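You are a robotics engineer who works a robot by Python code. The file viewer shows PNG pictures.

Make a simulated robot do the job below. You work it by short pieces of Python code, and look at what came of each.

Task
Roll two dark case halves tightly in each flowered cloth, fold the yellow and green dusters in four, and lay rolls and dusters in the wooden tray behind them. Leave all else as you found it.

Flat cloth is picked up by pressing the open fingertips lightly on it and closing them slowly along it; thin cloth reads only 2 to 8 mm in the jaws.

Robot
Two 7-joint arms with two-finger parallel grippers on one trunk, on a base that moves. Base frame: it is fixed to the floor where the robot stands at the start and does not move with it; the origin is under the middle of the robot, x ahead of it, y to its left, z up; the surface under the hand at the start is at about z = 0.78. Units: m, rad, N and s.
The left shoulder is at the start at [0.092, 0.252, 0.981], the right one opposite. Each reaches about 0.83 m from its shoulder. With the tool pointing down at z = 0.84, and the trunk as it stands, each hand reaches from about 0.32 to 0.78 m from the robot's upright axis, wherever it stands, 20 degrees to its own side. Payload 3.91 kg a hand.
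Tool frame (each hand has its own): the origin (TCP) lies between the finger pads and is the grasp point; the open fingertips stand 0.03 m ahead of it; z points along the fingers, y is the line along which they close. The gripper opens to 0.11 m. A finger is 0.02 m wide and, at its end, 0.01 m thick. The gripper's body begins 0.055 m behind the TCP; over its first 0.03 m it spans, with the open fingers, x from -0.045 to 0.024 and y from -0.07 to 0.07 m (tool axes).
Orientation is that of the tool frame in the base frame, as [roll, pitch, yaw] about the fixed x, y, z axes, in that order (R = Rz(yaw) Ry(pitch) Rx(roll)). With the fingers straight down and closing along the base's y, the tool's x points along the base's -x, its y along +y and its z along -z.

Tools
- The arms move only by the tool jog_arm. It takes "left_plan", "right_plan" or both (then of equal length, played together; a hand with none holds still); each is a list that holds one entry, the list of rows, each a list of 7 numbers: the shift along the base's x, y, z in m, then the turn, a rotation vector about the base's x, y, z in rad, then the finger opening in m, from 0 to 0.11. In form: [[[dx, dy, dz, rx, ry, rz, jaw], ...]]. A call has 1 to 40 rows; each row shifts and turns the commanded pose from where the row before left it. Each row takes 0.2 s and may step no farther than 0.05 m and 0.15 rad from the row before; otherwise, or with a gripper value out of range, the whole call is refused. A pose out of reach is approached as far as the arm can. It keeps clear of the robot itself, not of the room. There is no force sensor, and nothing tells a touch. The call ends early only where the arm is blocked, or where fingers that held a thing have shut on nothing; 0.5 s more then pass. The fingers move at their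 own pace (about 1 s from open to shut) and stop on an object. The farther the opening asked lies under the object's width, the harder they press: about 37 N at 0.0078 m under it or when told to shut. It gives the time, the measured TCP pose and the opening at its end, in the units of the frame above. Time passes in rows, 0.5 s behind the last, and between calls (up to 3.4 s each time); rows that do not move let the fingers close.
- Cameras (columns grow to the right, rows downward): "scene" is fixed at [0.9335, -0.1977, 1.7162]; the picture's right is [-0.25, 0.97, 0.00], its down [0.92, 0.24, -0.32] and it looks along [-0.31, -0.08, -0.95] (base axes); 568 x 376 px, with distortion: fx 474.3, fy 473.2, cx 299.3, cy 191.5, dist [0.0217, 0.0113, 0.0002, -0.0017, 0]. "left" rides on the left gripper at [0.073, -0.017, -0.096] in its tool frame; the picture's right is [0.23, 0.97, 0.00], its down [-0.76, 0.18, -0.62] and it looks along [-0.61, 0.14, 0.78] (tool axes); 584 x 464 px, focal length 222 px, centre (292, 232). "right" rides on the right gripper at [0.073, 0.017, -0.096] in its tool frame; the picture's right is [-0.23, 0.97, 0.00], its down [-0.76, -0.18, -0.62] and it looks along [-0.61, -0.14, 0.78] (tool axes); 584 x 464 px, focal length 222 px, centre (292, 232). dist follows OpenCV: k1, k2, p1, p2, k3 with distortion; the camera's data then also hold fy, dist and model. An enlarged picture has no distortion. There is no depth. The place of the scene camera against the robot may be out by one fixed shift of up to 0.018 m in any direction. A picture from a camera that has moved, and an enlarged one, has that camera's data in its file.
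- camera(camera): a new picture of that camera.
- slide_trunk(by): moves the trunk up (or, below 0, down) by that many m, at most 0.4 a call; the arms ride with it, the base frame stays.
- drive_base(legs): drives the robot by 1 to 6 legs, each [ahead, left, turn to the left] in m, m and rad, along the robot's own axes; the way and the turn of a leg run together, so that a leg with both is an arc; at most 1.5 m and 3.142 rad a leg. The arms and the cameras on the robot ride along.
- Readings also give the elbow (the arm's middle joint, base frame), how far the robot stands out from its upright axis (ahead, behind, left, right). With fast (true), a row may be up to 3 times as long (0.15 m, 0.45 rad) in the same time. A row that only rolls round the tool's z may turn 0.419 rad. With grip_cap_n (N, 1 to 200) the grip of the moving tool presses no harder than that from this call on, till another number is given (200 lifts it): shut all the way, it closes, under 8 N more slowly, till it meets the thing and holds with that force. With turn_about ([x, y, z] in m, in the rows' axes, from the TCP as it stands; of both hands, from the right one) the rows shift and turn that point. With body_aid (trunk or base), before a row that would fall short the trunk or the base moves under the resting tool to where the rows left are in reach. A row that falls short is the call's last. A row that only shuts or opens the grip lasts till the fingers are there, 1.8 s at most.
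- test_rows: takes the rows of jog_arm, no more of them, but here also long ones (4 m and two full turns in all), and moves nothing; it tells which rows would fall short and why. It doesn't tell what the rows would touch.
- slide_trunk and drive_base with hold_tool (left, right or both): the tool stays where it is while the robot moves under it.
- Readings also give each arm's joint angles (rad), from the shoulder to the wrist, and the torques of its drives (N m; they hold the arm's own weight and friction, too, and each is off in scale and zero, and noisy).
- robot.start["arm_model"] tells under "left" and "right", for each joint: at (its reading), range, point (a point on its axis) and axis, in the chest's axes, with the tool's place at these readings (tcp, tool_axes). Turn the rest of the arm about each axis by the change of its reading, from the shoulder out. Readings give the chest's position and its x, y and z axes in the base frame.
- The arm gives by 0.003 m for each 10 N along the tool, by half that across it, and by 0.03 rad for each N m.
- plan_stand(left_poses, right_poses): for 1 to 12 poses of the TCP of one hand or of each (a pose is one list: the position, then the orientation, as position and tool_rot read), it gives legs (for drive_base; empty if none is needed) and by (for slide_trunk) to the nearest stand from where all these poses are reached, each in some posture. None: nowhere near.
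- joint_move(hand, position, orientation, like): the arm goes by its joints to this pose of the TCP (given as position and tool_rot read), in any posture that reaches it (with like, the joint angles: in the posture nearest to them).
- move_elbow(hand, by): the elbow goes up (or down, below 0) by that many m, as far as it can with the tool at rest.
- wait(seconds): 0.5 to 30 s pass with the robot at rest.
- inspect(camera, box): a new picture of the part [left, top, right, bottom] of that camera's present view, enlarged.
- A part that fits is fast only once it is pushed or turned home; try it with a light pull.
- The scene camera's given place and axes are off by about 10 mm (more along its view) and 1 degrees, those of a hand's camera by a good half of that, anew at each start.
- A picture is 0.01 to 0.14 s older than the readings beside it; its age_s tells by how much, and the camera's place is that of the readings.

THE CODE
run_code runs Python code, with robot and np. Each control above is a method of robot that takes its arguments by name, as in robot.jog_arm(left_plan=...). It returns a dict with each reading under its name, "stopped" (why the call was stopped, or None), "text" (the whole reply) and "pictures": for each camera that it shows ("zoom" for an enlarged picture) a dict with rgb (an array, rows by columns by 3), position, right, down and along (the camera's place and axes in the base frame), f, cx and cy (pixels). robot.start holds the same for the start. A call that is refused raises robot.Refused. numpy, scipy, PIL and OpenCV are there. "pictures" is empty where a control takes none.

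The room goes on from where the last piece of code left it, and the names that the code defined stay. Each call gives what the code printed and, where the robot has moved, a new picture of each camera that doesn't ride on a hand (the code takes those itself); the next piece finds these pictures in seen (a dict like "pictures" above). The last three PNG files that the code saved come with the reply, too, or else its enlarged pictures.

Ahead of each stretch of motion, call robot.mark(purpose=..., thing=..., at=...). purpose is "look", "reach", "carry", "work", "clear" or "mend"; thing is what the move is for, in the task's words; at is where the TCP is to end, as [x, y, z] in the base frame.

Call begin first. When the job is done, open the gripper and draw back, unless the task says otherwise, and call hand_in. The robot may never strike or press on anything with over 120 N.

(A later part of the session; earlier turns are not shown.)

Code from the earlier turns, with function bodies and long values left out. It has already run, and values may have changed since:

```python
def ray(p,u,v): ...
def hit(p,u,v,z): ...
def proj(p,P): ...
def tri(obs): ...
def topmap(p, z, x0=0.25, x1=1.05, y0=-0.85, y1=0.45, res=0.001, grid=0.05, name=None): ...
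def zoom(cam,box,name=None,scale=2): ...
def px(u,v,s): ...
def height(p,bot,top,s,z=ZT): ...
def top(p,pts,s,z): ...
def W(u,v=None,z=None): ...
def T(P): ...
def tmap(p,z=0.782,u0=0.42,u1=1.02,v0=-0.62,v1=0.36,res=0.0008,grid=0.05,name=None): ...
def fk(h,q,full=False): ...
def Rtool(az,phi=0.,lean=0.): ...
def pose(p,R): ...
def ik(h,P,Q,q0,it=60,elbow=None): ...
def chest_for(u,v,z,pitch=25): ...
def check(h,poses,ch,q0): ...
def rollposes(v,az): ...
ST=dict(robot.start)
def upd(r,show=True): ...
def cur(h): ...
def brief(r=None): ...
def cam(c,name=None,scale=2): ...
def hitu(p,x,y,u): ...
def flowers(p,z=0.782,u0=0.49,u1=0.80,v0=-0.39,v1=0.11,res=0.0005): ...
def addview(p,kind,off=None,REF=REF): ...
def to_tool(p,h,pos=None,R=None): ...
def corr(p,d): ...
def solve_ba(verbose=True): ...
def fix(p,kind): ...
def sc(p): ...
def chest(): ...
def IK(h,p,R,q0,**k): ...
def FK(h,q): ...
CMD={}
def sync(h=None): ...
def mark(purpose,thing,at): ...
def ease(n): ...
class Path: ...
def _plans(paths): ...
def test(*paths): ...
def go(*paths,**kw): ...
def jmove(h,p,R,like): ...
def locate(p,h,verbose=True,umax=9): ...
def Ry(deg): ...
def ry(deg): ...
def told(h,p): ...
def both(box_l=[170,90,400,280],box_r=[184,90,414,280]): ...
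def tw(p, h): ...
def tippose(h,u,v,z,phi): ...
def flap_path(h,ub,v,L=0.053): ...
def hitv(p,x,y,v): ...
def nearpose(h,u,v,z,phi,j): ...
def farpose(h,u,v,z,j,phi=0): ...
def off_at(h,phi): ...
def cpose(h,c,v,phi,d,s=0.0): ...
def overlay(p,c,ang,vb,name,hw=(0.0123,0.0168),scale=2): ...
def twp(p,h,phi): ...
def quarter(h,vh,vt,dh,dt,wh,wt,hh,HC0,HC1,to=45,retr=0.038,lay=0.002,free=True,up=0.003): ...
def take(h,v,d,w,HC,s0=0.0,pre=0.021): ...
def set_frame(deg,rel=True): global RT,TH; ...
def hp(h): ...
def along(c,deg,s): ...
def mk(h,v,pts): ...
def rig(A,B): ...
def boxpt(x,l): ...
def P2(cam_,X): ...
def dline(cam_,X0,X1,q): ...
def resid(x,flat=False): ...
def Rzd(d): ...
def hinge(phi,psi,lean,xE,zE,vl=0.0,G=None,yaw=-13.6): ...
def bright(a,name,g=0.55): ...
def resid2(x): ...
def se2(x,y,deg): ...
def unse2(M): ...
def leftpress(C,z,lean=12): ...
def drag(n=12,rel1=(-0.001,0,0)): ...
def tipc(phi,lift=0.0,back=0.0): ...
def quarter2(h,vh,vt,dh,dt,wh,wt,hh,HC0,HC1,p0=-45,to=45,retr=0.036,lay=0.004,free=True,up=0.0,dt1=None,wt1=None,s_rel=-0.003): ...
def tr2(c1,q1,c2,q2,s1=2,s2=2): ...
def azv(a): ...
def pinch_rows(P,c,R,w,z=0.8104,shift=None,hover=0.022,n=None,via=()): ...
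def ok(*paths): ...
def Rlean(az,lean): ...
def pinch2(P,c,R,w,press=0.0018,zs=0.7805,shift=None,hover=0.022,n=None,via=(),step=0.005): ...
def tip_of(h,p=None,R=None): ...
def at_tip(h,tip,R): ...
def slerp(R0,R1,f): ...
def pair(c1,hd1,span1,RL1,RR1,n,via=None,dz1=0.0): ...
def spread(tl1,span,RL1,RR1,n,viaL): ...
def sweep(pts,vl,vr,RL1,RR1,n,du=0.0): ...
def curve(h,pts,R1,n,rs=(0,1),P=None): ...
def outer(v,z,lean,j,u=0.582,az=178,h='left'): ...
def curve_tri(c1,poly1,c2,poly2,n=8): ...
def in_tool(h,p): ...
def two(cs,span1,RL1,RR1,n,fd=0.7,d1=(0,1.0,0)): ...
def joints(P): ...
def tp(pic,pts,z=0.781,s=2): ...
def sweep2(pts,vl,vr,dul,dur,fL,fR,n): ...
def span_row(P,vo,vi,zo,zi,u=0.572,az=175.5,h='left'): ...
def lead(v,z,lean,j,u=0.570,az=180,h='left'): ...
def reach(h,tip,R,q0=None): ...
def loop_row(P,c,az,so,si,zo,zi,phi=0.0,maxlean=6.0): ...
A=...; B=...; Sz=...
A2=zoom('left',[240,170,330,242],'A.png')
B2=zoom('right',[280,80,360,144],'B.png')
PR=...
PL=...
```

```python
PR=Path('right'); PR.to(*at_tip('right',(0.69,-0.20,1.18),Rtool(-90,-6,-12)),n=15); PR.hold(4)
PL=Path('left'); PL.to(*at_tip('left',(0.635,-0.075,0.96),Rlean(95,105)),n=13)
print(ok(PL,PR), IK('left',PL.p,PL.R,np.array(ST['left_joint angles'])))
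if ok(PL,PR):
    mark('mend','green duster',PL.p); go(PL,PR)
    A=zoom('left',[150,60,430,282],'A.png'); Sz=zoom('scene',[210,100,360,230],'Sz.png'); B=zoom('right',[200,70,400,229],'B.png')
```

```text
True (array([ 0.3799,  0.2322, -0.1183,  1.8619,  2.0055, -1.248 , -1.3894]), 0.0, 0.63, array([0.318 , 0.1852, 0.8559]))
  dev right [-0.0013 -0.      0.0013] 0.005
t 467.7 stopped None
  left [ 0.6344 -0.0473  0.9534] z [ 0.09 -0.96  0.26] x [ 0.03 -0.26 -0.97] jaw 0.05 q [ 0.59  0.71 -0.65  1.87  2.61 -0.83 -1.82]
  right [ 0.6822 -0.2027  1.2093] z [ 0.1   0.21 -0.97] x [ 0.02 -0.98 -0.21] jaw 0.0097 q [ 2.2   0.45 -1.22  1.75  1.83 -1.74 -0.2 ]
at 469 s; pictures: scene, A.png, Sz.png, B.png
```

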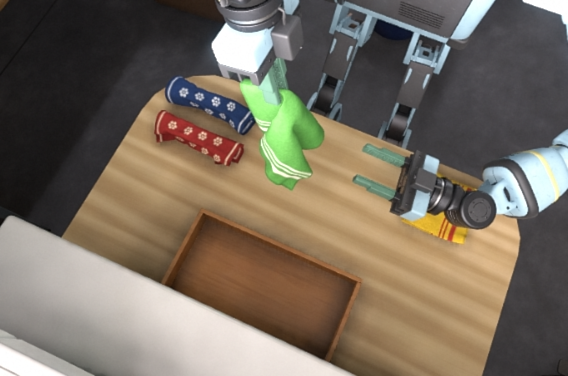

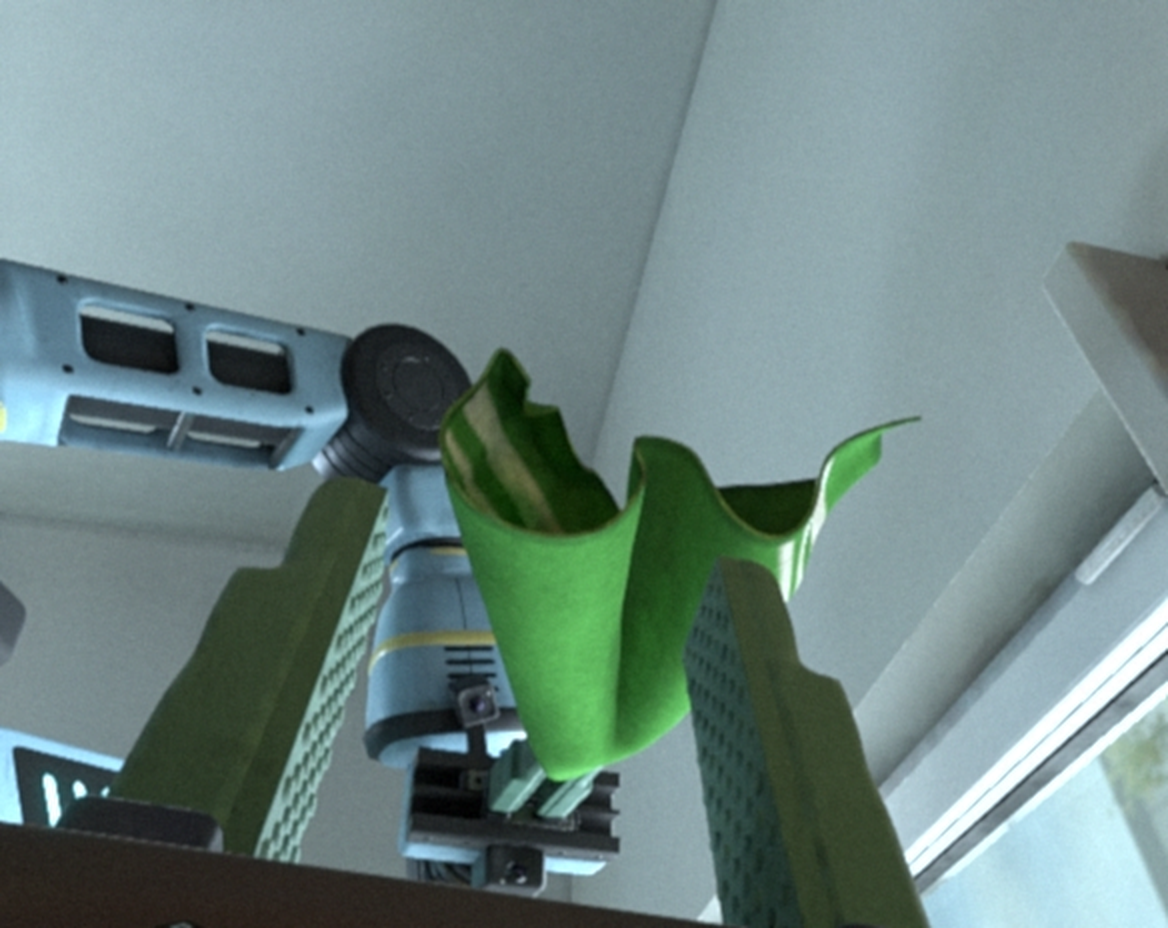

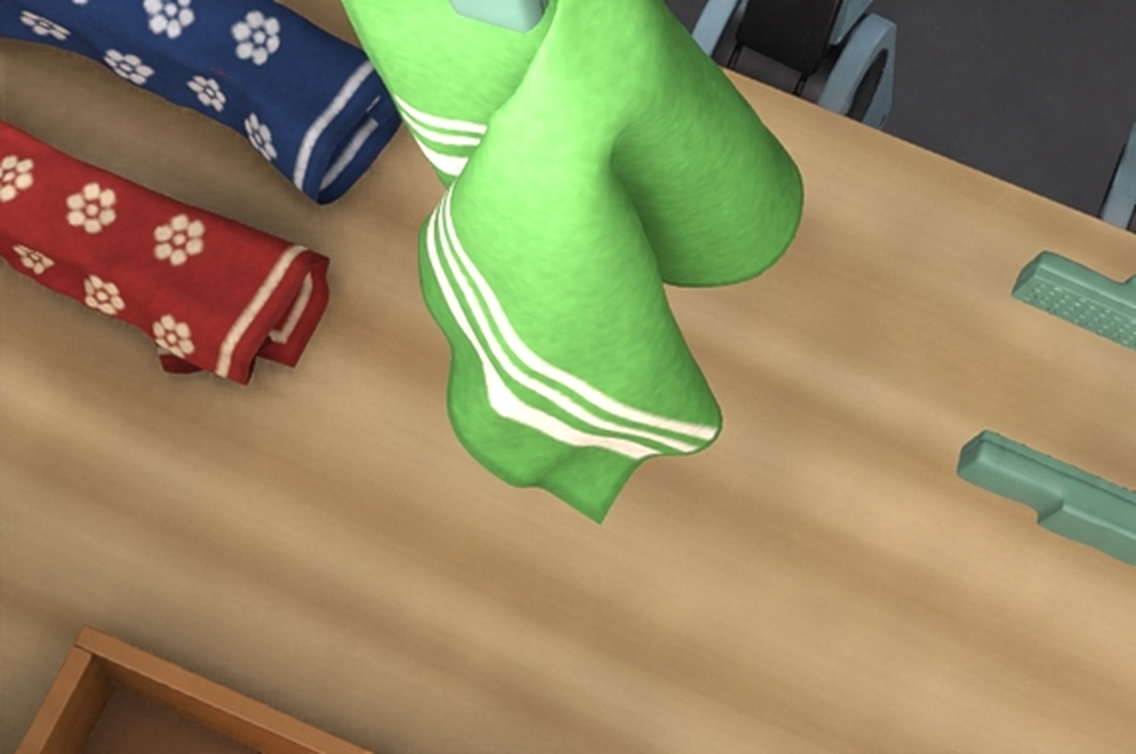

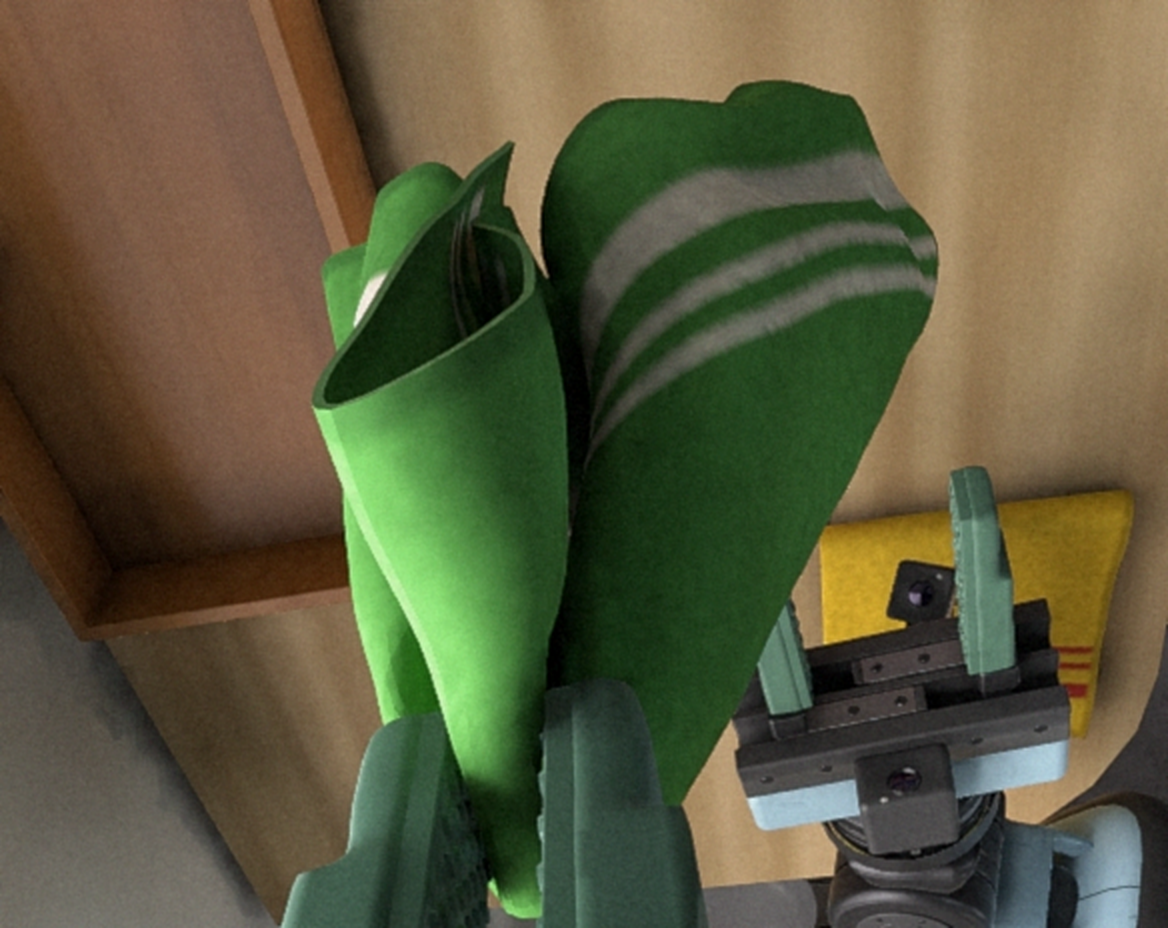

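```python
print('other corner',tr2(A,(920,418),Sz,(601,522)))
sil=[(600,105),(660,99),(725,101),(745,86),(790,83),(853,97),(880,165),(910,210),(937,245),(935,290),(915,350)]
for r in curve_tri(A,[(503,349),(475,385),(443,428),(450,480),(528,382),(556,410)],B,sil): print(r)
print('near lobe front',tr2(A,(560,537),Sz,(803,200)))
print(tip_of('right'),tip_of('left'))
A2=zoom('left',[245,135,305,195],'A.png'); bright(A2,'A.png',0.6)
```

```text
other corner (array([ 0.724 , -0.1562,  0.9715]), [0.0036, 0.0036])
(array([ 0.6226, -0.1621,  0.9773]), [0.0, 0.0])
(array([ 0.616 , -0.1197,  0.9584]), [0.0, 0.0])
(array([ 0.6137, -0.1438,  0.9861]), [0.0024, 0.0024])
(array([ 0.6169, -0.1564,  1.0105]), [0.0025, 0.0025])
(array([ 0.6319, -0.1869,  1.0011]), [0.0, 0.0])
(array([ 0.6426, -0.2011,  1.018 ]), [0.0001, 0.0001])
near lobe front (array([ 0.6354, -0.1374,  1.0109]), [0.0064, 0.0064])
[ 0.69 -0.2   1.18] [ 0.635 -0.075  0.96 ]
at 469 s; pictures: A.png
```

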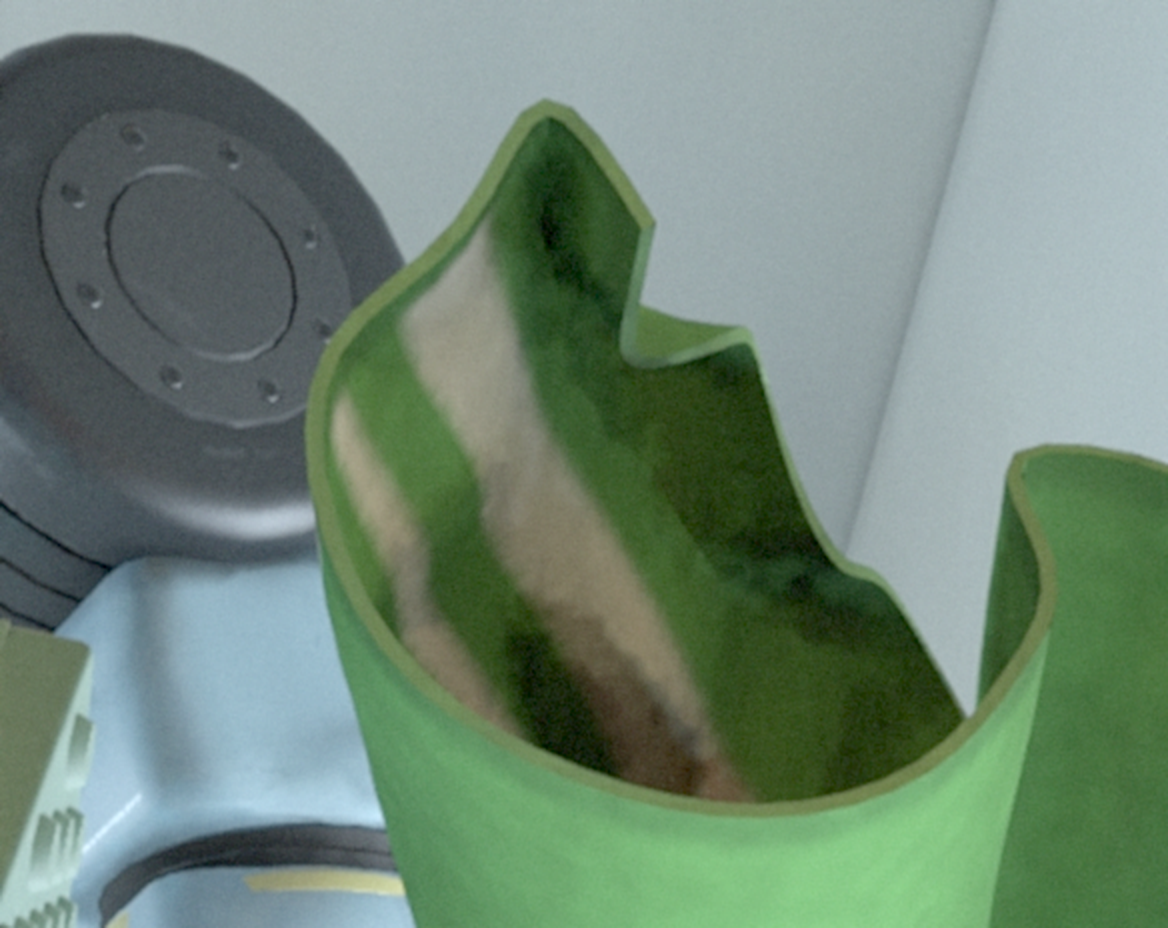

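```python
RL=Rlean(92,111)
PL=Path('left'); curve('left',[(0.626,-0.115,0.964),(0.6225,-0.150,0.977),(0.622,-0.174,0.988)],RL,7,(0,0.7),PL); PL.hold(1)
PL.pts=[(p[0],p[1],0.044)+tuple(p[3:]) for p in PL.pts]; PL.j=0.044
if ok(PL):
    mark('mend','green duster',PL.p); go(PL)
    A=zoom('left',[200,100,380,243],'A.png'); Sz=zoom('scene',[280,110,380,190],'Sz.png'); B=zoom('right',[280,60,400,155],'B.png')
```

```text
dev left [-0.001  -0.      0.0016] 0.006
t 470.6 stopped None
  left [ 0.6223 -0.1472  0.9794] z [ 0.04 -0.93  0.35] x [ 0.01 -0.35 -0.93] jaw 0.0437 q [ 0.61  0.43 -0.69  1.86  2.39 -0.76 -1.69]
  right [ 0.6821 -0.2027  1.2092] z [ 0.1   0.21 -0.97] x [ 0.02 -0.98 -0.21] jaw 0.0097 q [ 2.2   0.45 -1.22  1.75  1.83 -1.74 -0.2 ]
at 471 s; pictures: scene, A.png, Sz.png, B.png
```

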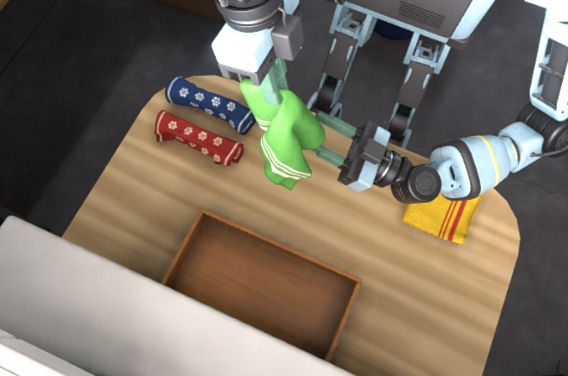

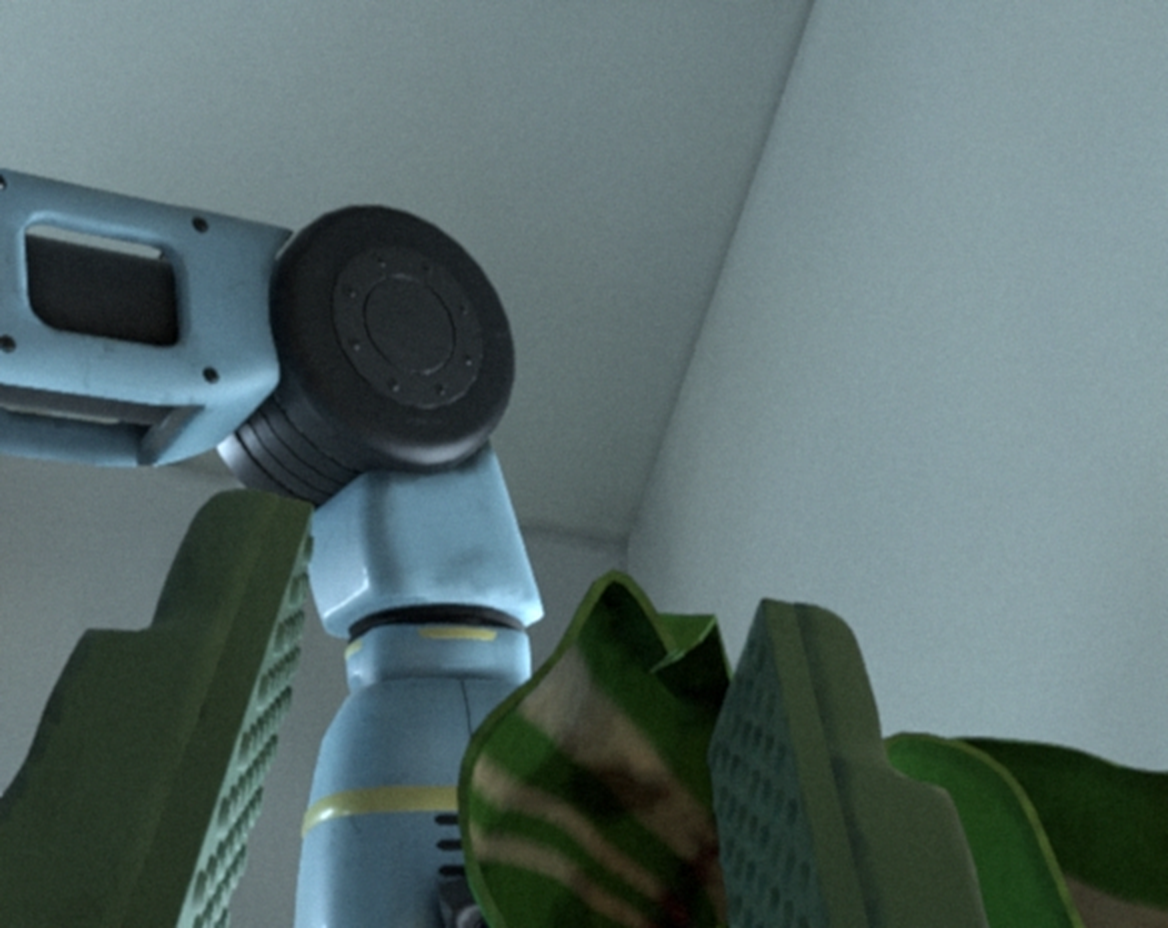

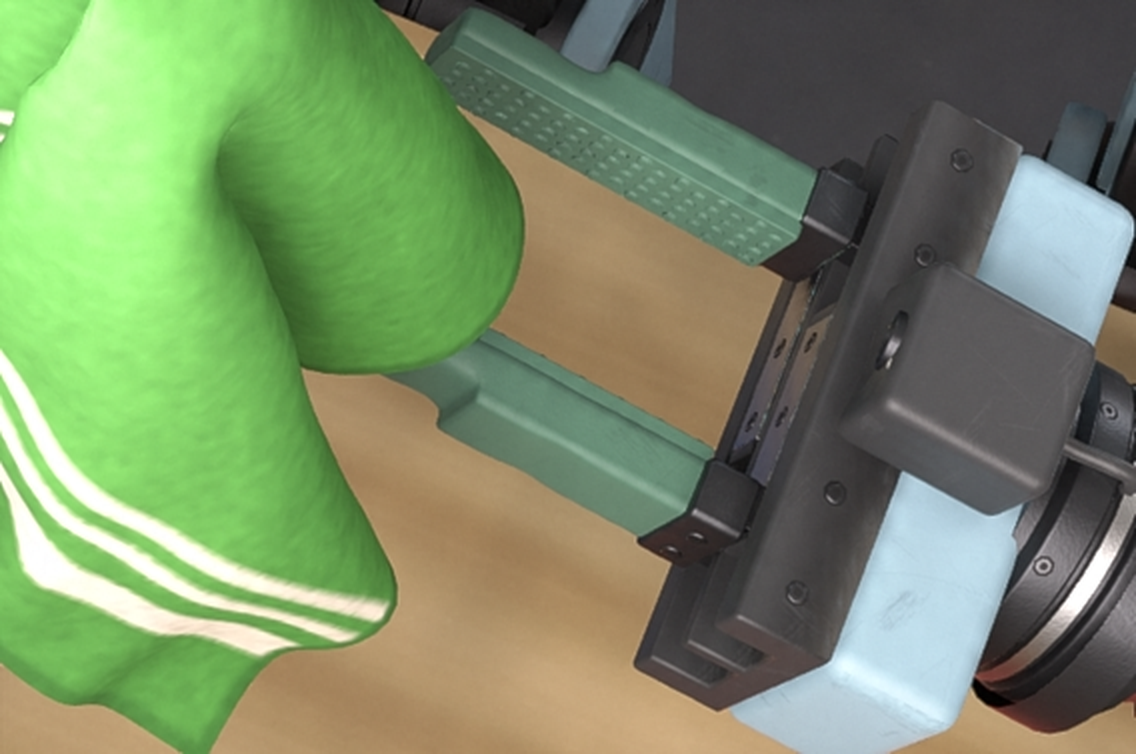

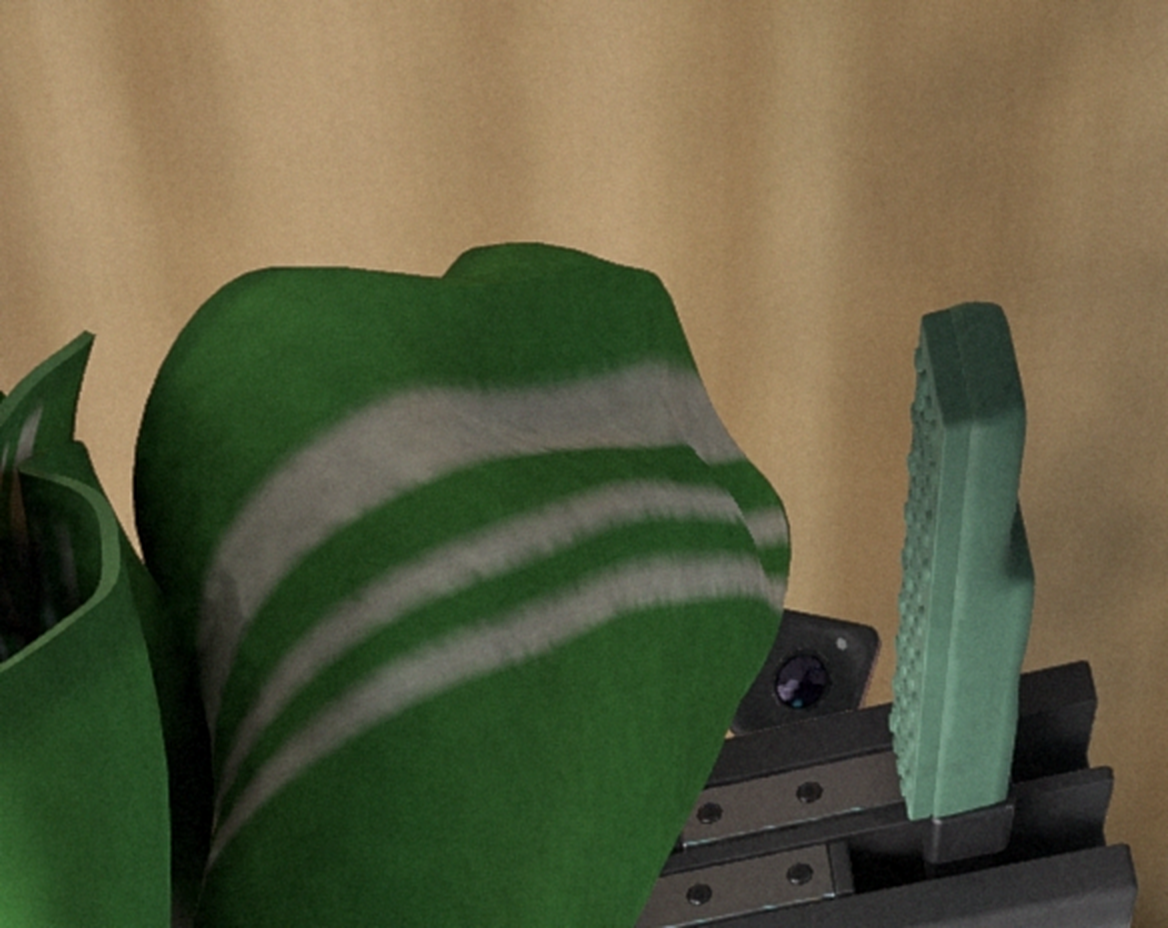

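```python
def in_tool_m(h,p):
    R=np.stack([T(CMD[h][1][:,i]) for i in range(3)],1); pos=np.array(cur(h)[0])
    return np.round(R.T@(np.array(p)-pos),4)
c1=tr2(A,(615,570),A2,(548,100)); c2=tr2(A,(615,570),B,(655,272)); print(c1,c2,in_tool_m('left',c1[0]),in_tool_m('left',c2[0]))
c3=tr2(A,(470,750),A2,(325,350)); print('edge pt',c3,in_tool_m('left',c3[0]))
c4=tr2(A,(715,615),A2,(748,328)); print('edge pt',c4,in_tool_m('left',c4[0]))
f=tr2(A,(312,505),B,(935,312)); print('finger',f,in_tool_m('left',f[0]))
```

```text
(array([ 0.6255, -0.1884,  0.9915]), [0.0006, 0.0006]) (array([ 0.6282, -0.1875,  0.9915]), [0.0033, 0.0033]) [0.0035 0.0018 0.0429] [0.0032 0.0045 0.0422]
edge pt (array([ 0.6126, -0.1674,  0.9988]), [0.0004, 0.0004]) [-0.011  -0.0104  0.0255]
edge pt (array([ 0.646 , -0.2128,  1.0234]), [0.0006, 0.0006]) [-0.0173  0.0214  0.0778]
finger (array([ 0.5946, -0.1658,  0.9663]), [0.0004, 0.0004]) [ 0.0186 -0.0283  0.0118]
at 471 s; pictures: none, as the robot has not moved
```

```python
def ray_tool(h,pic,q,zt=0.03,s=2):
    R=CMD[h][1]; d=np.array(pic['along'])+np.array(pic['right'])*(q[0]/s-pic['cx'])/pic['f']+np.array(pic['down'])*(q[1]/s-pic['cy'])/pic['f']
    o=R.T@(np.array(pic['position'])-np.array(ST[h+'_position'])); d=R.T@d
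    return np.round(o+d*(zt-o[2])/d[2],4)
f1,f2=ray_tool('left',A,(312,505)),ray_tool('left',A,(765,600)); print(f1,f2)
bias=(f1+f2)/2-np.array([0.009,0,0.03]); print('bias',bias)
ct=in_tool_m('left',c1[0])-bias; print('corner in tool',ct)
Rt=np.stack([T(CMD['left'][1][:,i]) for i in range(3)],1)
d=Rt@(ct-np.array([0.008,0.001,0.010])); print(d)
PL=Path('left'); p0=PL.p.copy()
for s in (0.15,0.45,0.8,1.0): PL.add(p0+s*d,j=0.040)
PL.hold(1)
if np.linalg.norm(d)<0.05 and ok(PL):
    mark('mend','green duster',PL.p); go(PL)
    A3=zoom('left',[200,130,380,273],'A.png'); Sz=zoom('scene',[260,110,360,190],'Sz.png'); B=zoom('right',[280,60,400,155],'B.png')
```

```text
[ 0.0098 -0.0297  0.03  ] [0.0098 0.0147 0.03  ]
bias [ 0.0008 -0.0075  0.    ]
corner in tool [0.0027 0.0093 0.0429]
[ 0.0093 -0.0285  0.0167]
t 472.0 stopped None
  left [ 0.6319 -0.1759  0.9953] z [ 0.03 -0.93  0.35] x [ 0.01 -0.35 -0.93] jaw 0.0398 q [ 0.69  0.38 -0.75  1.85  2.36 -0.7  -1.65]
  right [ 0.6822 -0.2027  1.2092] z [ 0.1   0.21 -0.97] x [ 0.02 -0.98 -0.21] jaw 0.0097 q [ 2.2   0.45 -1.22  1.75  1.83 -1.74 -0.2 ]
at 472 s; pictures: scene, A.png, Sz.png, B.png
```

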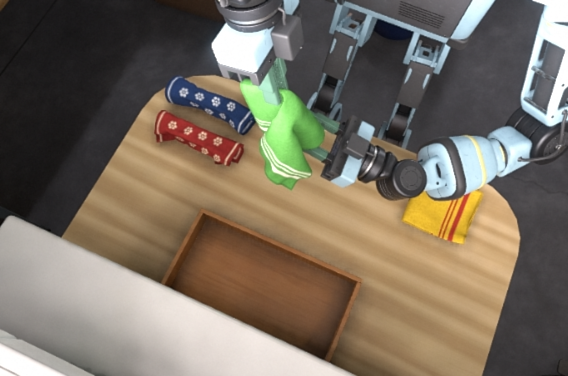

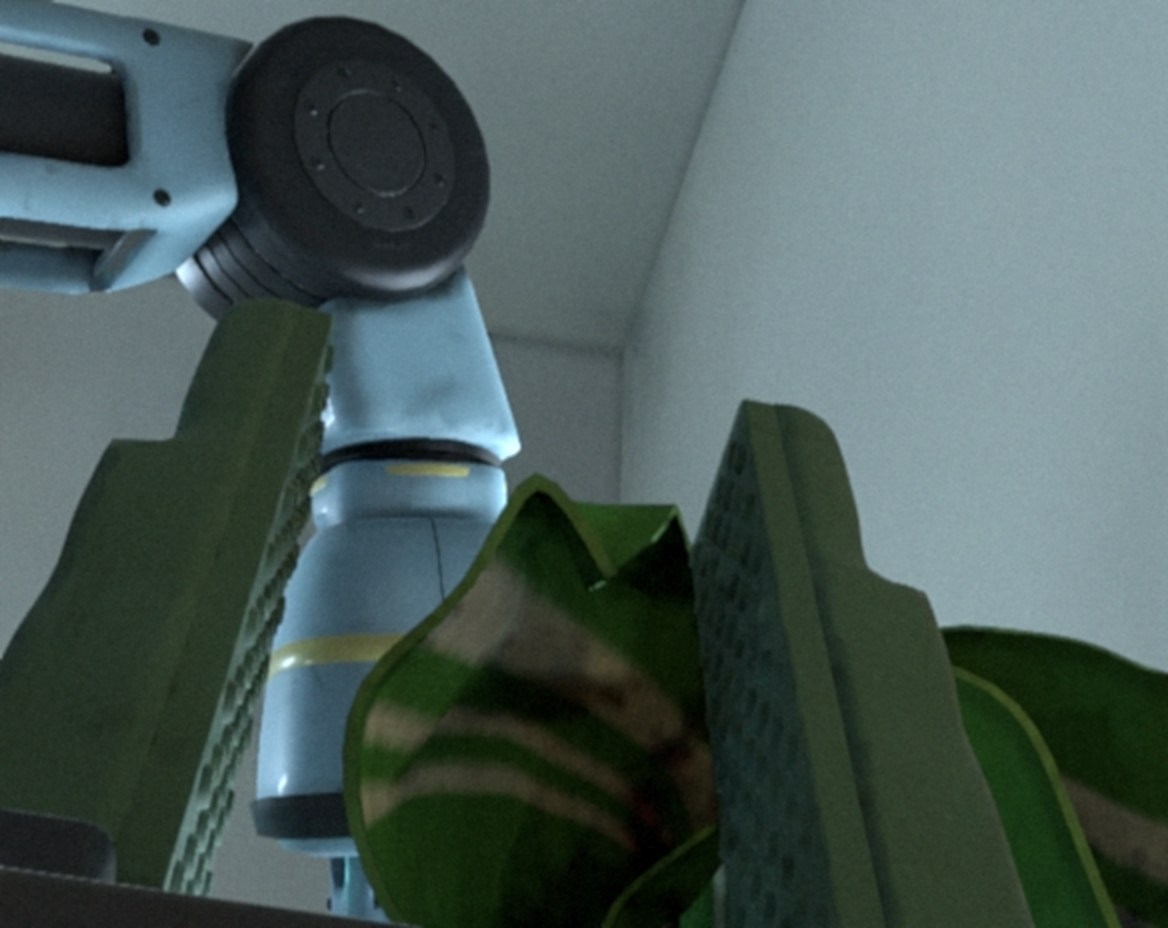

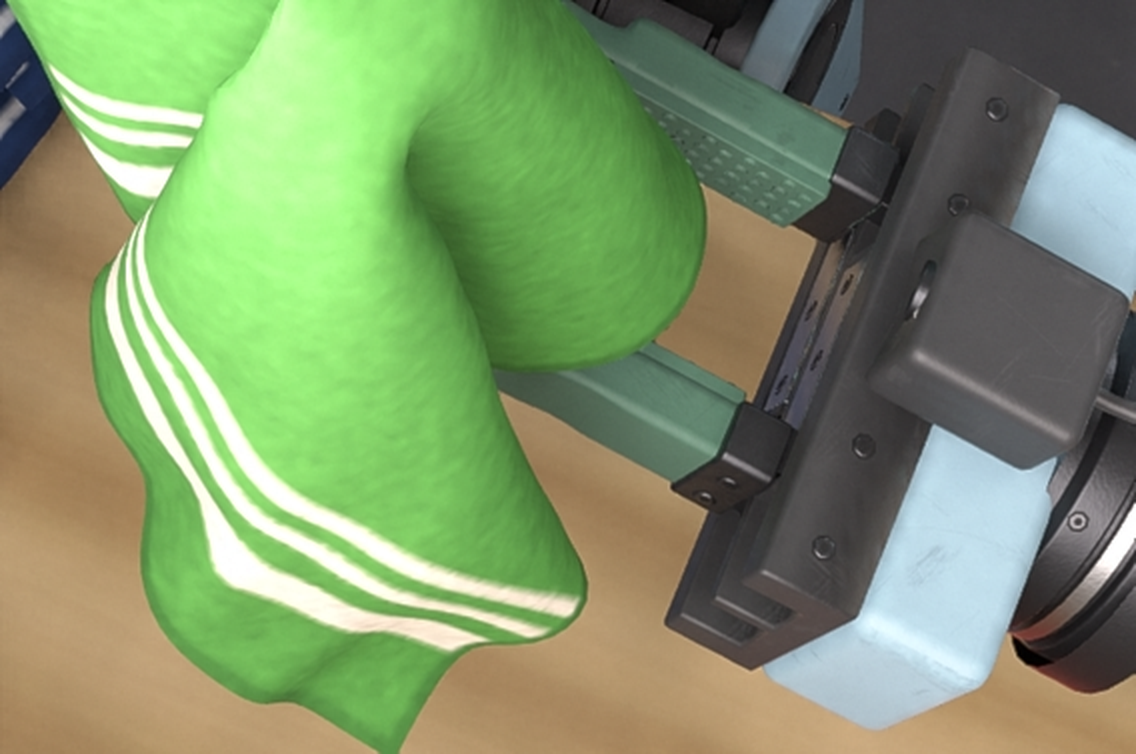

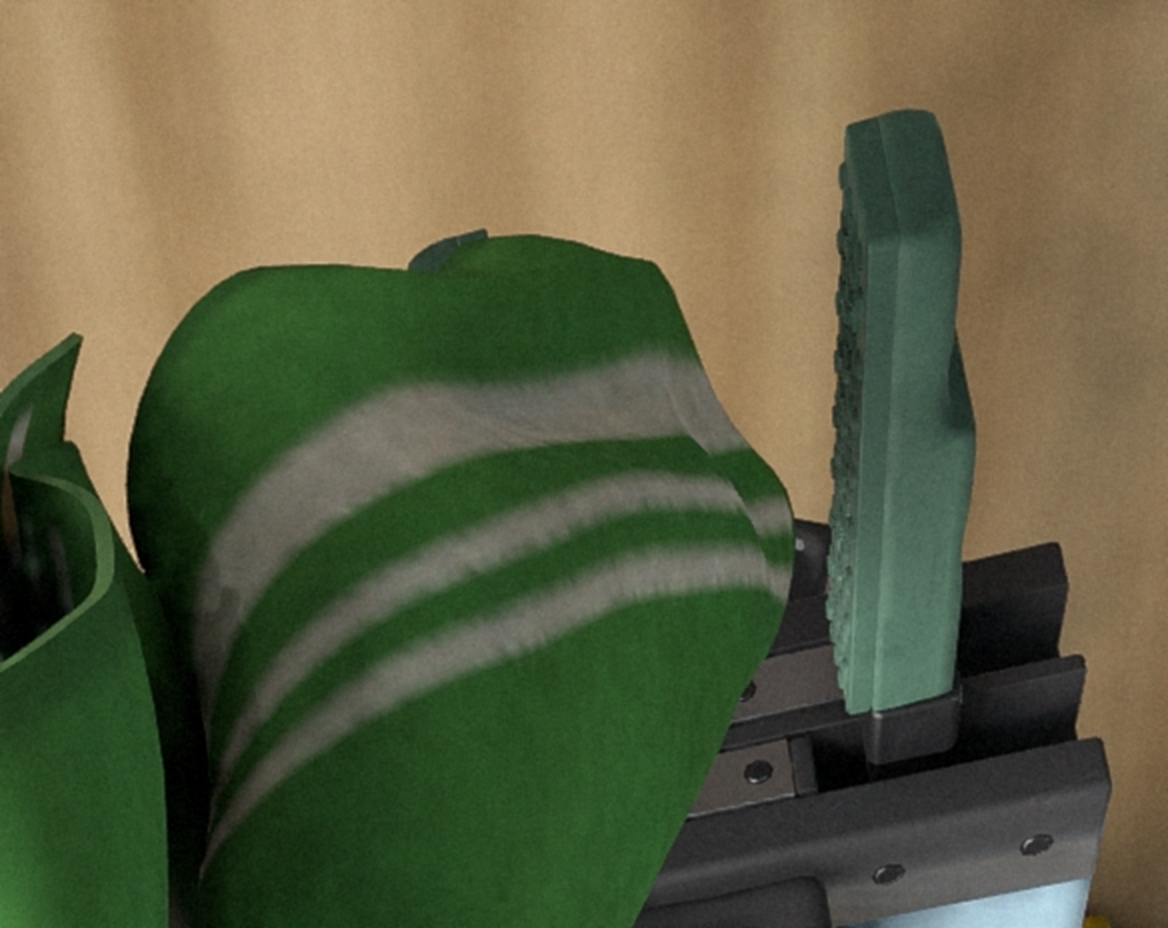

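```python
PL=Path('left')
for j in (0.030,0.021,0.013): PL.add(PL.p,j=j)
PL.jaw(0.0); PL.hold(1)
if ok(PL):
    mark('mend','green duster',PL.p); go(PL,grip_cap_n=16)
    A3=zoom('left',[200,130,380,273],'A.png'); B=zoom('right',[280,60,400,155],'B.png')
```

```text
t 475.2 stopped None
  left [ 0.6318 -0.1762  0.9951] z [ 0.03 -0.93  0.36] x [ 0.02 -0.36 -0.93] jaw 0.0027 q [ 0.69  0.37 -0.74  1.84  2.37 -0.7  -1.66]
  right [ 0.6822 -0.2028  1.2092] z [ 0.1   0.21 -0.97] x [ 0.02 -0.98 -0.21] jaw 0.0097 q [ 2.2   0.45 -1.22  1.75  1.83 -1.74 -0.2 ]
at 475 s; pictures: scene, A.png, B.png
```

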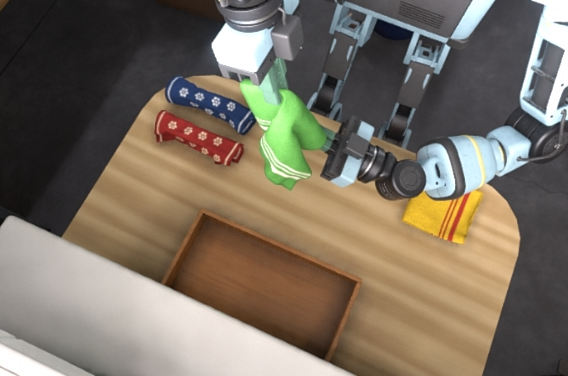

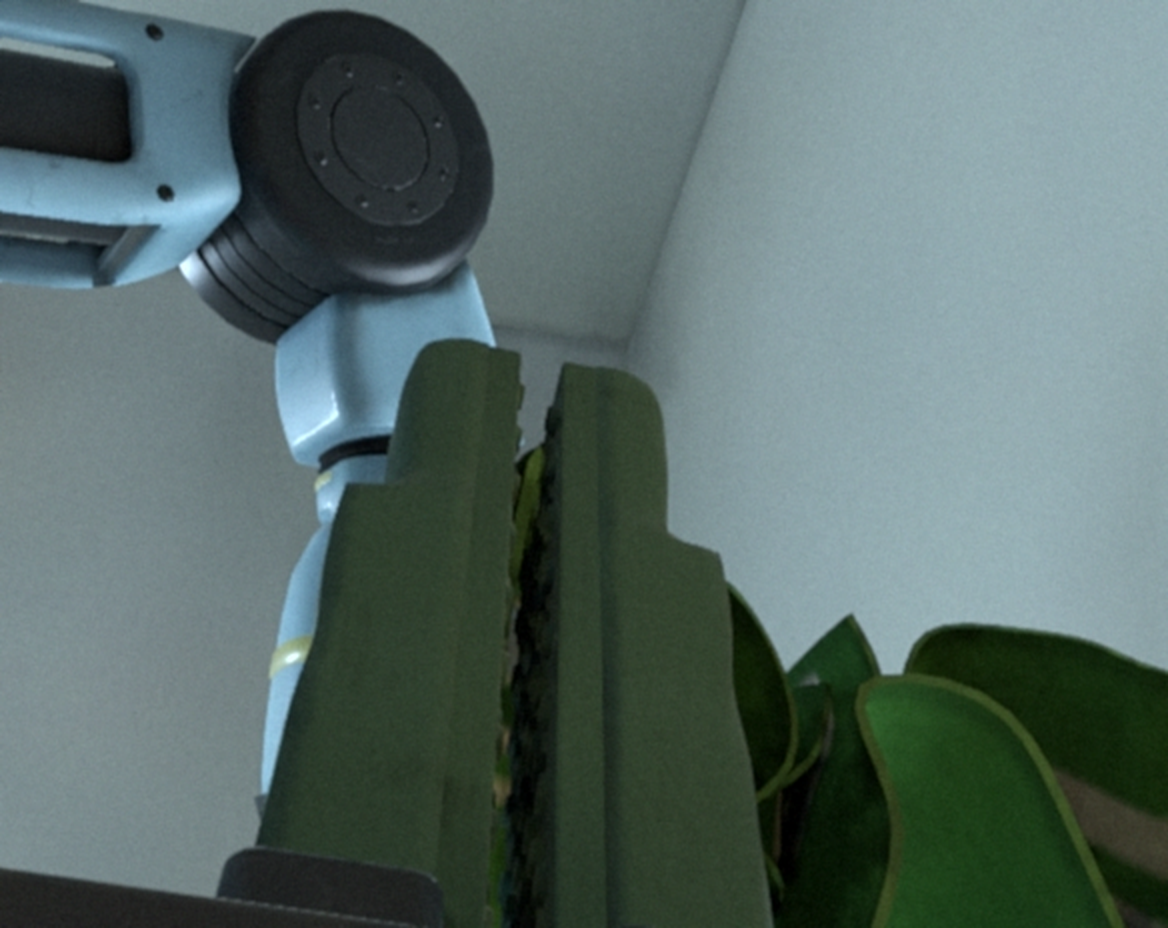

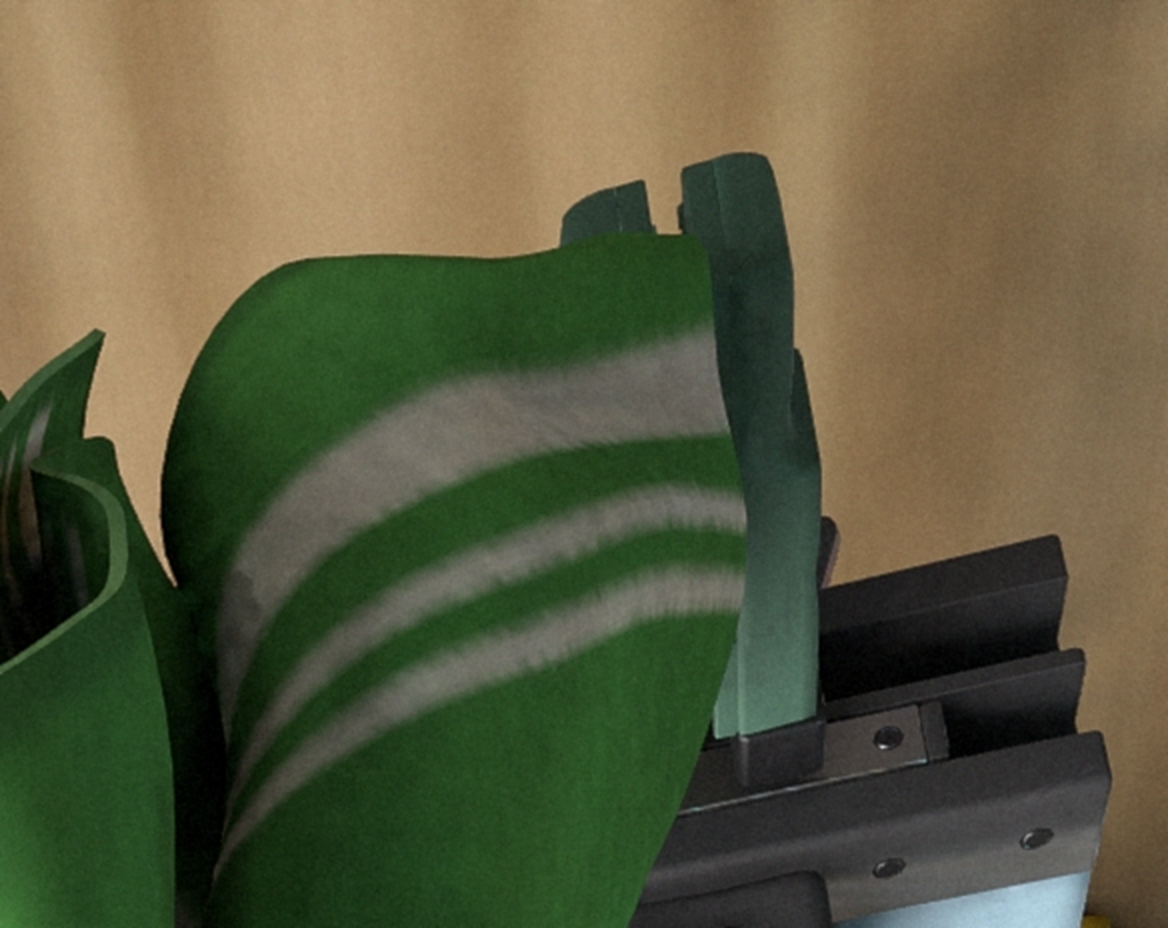

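```python
PL,PR=two([(0.655,-0.20,1.10),(0.645,-0.205,1.105)],0.183,Rtool(90,-4,5),Rtool(-90,-4,-35),18,0.9,(-0.12,0.92,0.37))
for a,b in list(zip(PL.pts,PR.pts))[::2]: print(np.round(tip_of('left',a[0],a[1]),3),np.round(tip_of('right',b[0],b[1]),3))
tr_=tip_of('right',PR.p,PR.R); print(tr_)
PR.jaw(0.03); PR.add(*at_tip('right',tr_+[0,-0.012,0.012],PR.R),j=0.045); PR.add(*at_tip('right',tr_+[0,-0.03,0.018],PR.R),j=0.05)
print(ok(PL,PR),joints(PL)[-1],joints(PR)[-1])
if ok(PL,PR):
    mark('mend','green duster',PL.p); go(PL,PR)
    PR=Path('right'); PR.to(*at_tip('right',(0.635,-0.30,0.925),Rlean(-90,64)),j=0.05,n=9,via=[told('right',(0.645,-0.37,1.06))]); PR.hold(3)
    if ok(PR): go(PR)
    A=zoom('left',[180,60,400,235],'A.png'); Sz=zoom('scene',[250,70,400,200],'Sz.png'); B=zoom('right',[170,70,430,276],'B.png')
```

```text
[ 0.63  -0.197  1.006] [ 0.691 -0.205  1.18 ]
[ 0.626 -0.181  1.012] [ 0.693 -0.22   1.177]
[ 0.623 -0.161  1.023] [ 0.693 -0.24   1.17 ]
[ 0.621 -0.14   1.042] [ 0.691 -0.26   1.155]
[ 0.622 -0.124  1.067] [ 0.686 -0.277  1.135]
[ 0.626 -0.116  1.093] [ 0.678 -0.287  1.112]
[ 0.63  -0.115  1.116] [ 0.668 -0.29   1.091]
[ 0.634 -0.118  1.132] [ 0.66  -0.29   1.076]
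[ 0.635 -0.12   1.139] [ 0.657 -0.289  1.071]
[ 0.656  -0.2893  1.0711]
step too long left 0.017233110271675543 0.16206980337823965
False (array([ 2.34,  0.36, -1.45,  1.85,  1.92, -1.61, -0.03]), 0.0, 0.39) (array([ 1.77,  1.08, -1.06,  2.12,  1.93, -1.35, -0.55]), 0.0, 0.39)
step too long left 0.017233110271675543 0.16206980337823965
at 475 s; pictures: none, as the robot has not moved
```

```python
PL,PR=two([(0.655,-0.20,1.10),(0.645,-0.205,1.105)],0.183,Rtool(90,-4,5),Rtool(-90,-4,-35),21,0.9,(-0.12,0.92,0.37))
tr_=tip_of('right',PR.p,PR.R)
PR.jaw(0.03); PR.add(*at_tip('right',tr_+[0,-0.012,0.012],PR.R),j=0.045); PR.add(*at_tip('right',tr_+[0,-0.03,0.018],PR.R),j=0.05)
PR.to(*at_tip('right',(0.635,-0.30,0.925),Rlean(-90,64)),j=0.05,n=10,via=[told('right',(0.645,-0.39,1.06))]); PR.hold(3)
if ok(PL,PR):
    mark('mend','green duster',PL.p); go(PL,PR)
    A=zoom('left',[180,60,400,235],'A.png'); Sz=zoom('scene',[250,70,400,200],'Sz.png'); B=zoom('right',[170,70,430,276],'B.png')
```

```text
t 482.9 stopped None
  left [ 0.6336 -0.1195  1.1699] z [ 0.07 -0.09 -0.99] x [ 0.01  1.   -0.09] jaw 0.0027 q [ 2.35  0.36 -1.46  1.86  1.93 -1.6  -0.03]
  right [ 0.6305 -0.323   0.9372] z [-0.    0.9  -0.44] x [ 0.   -0.44 -0.9 ] jaw 0.0497 q [ 1.12  1.18 -1.1   2.02  2.25 -0.8  -1.32]
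at 484 s; pictures: scene, A.png, Sz.png, B.png
```

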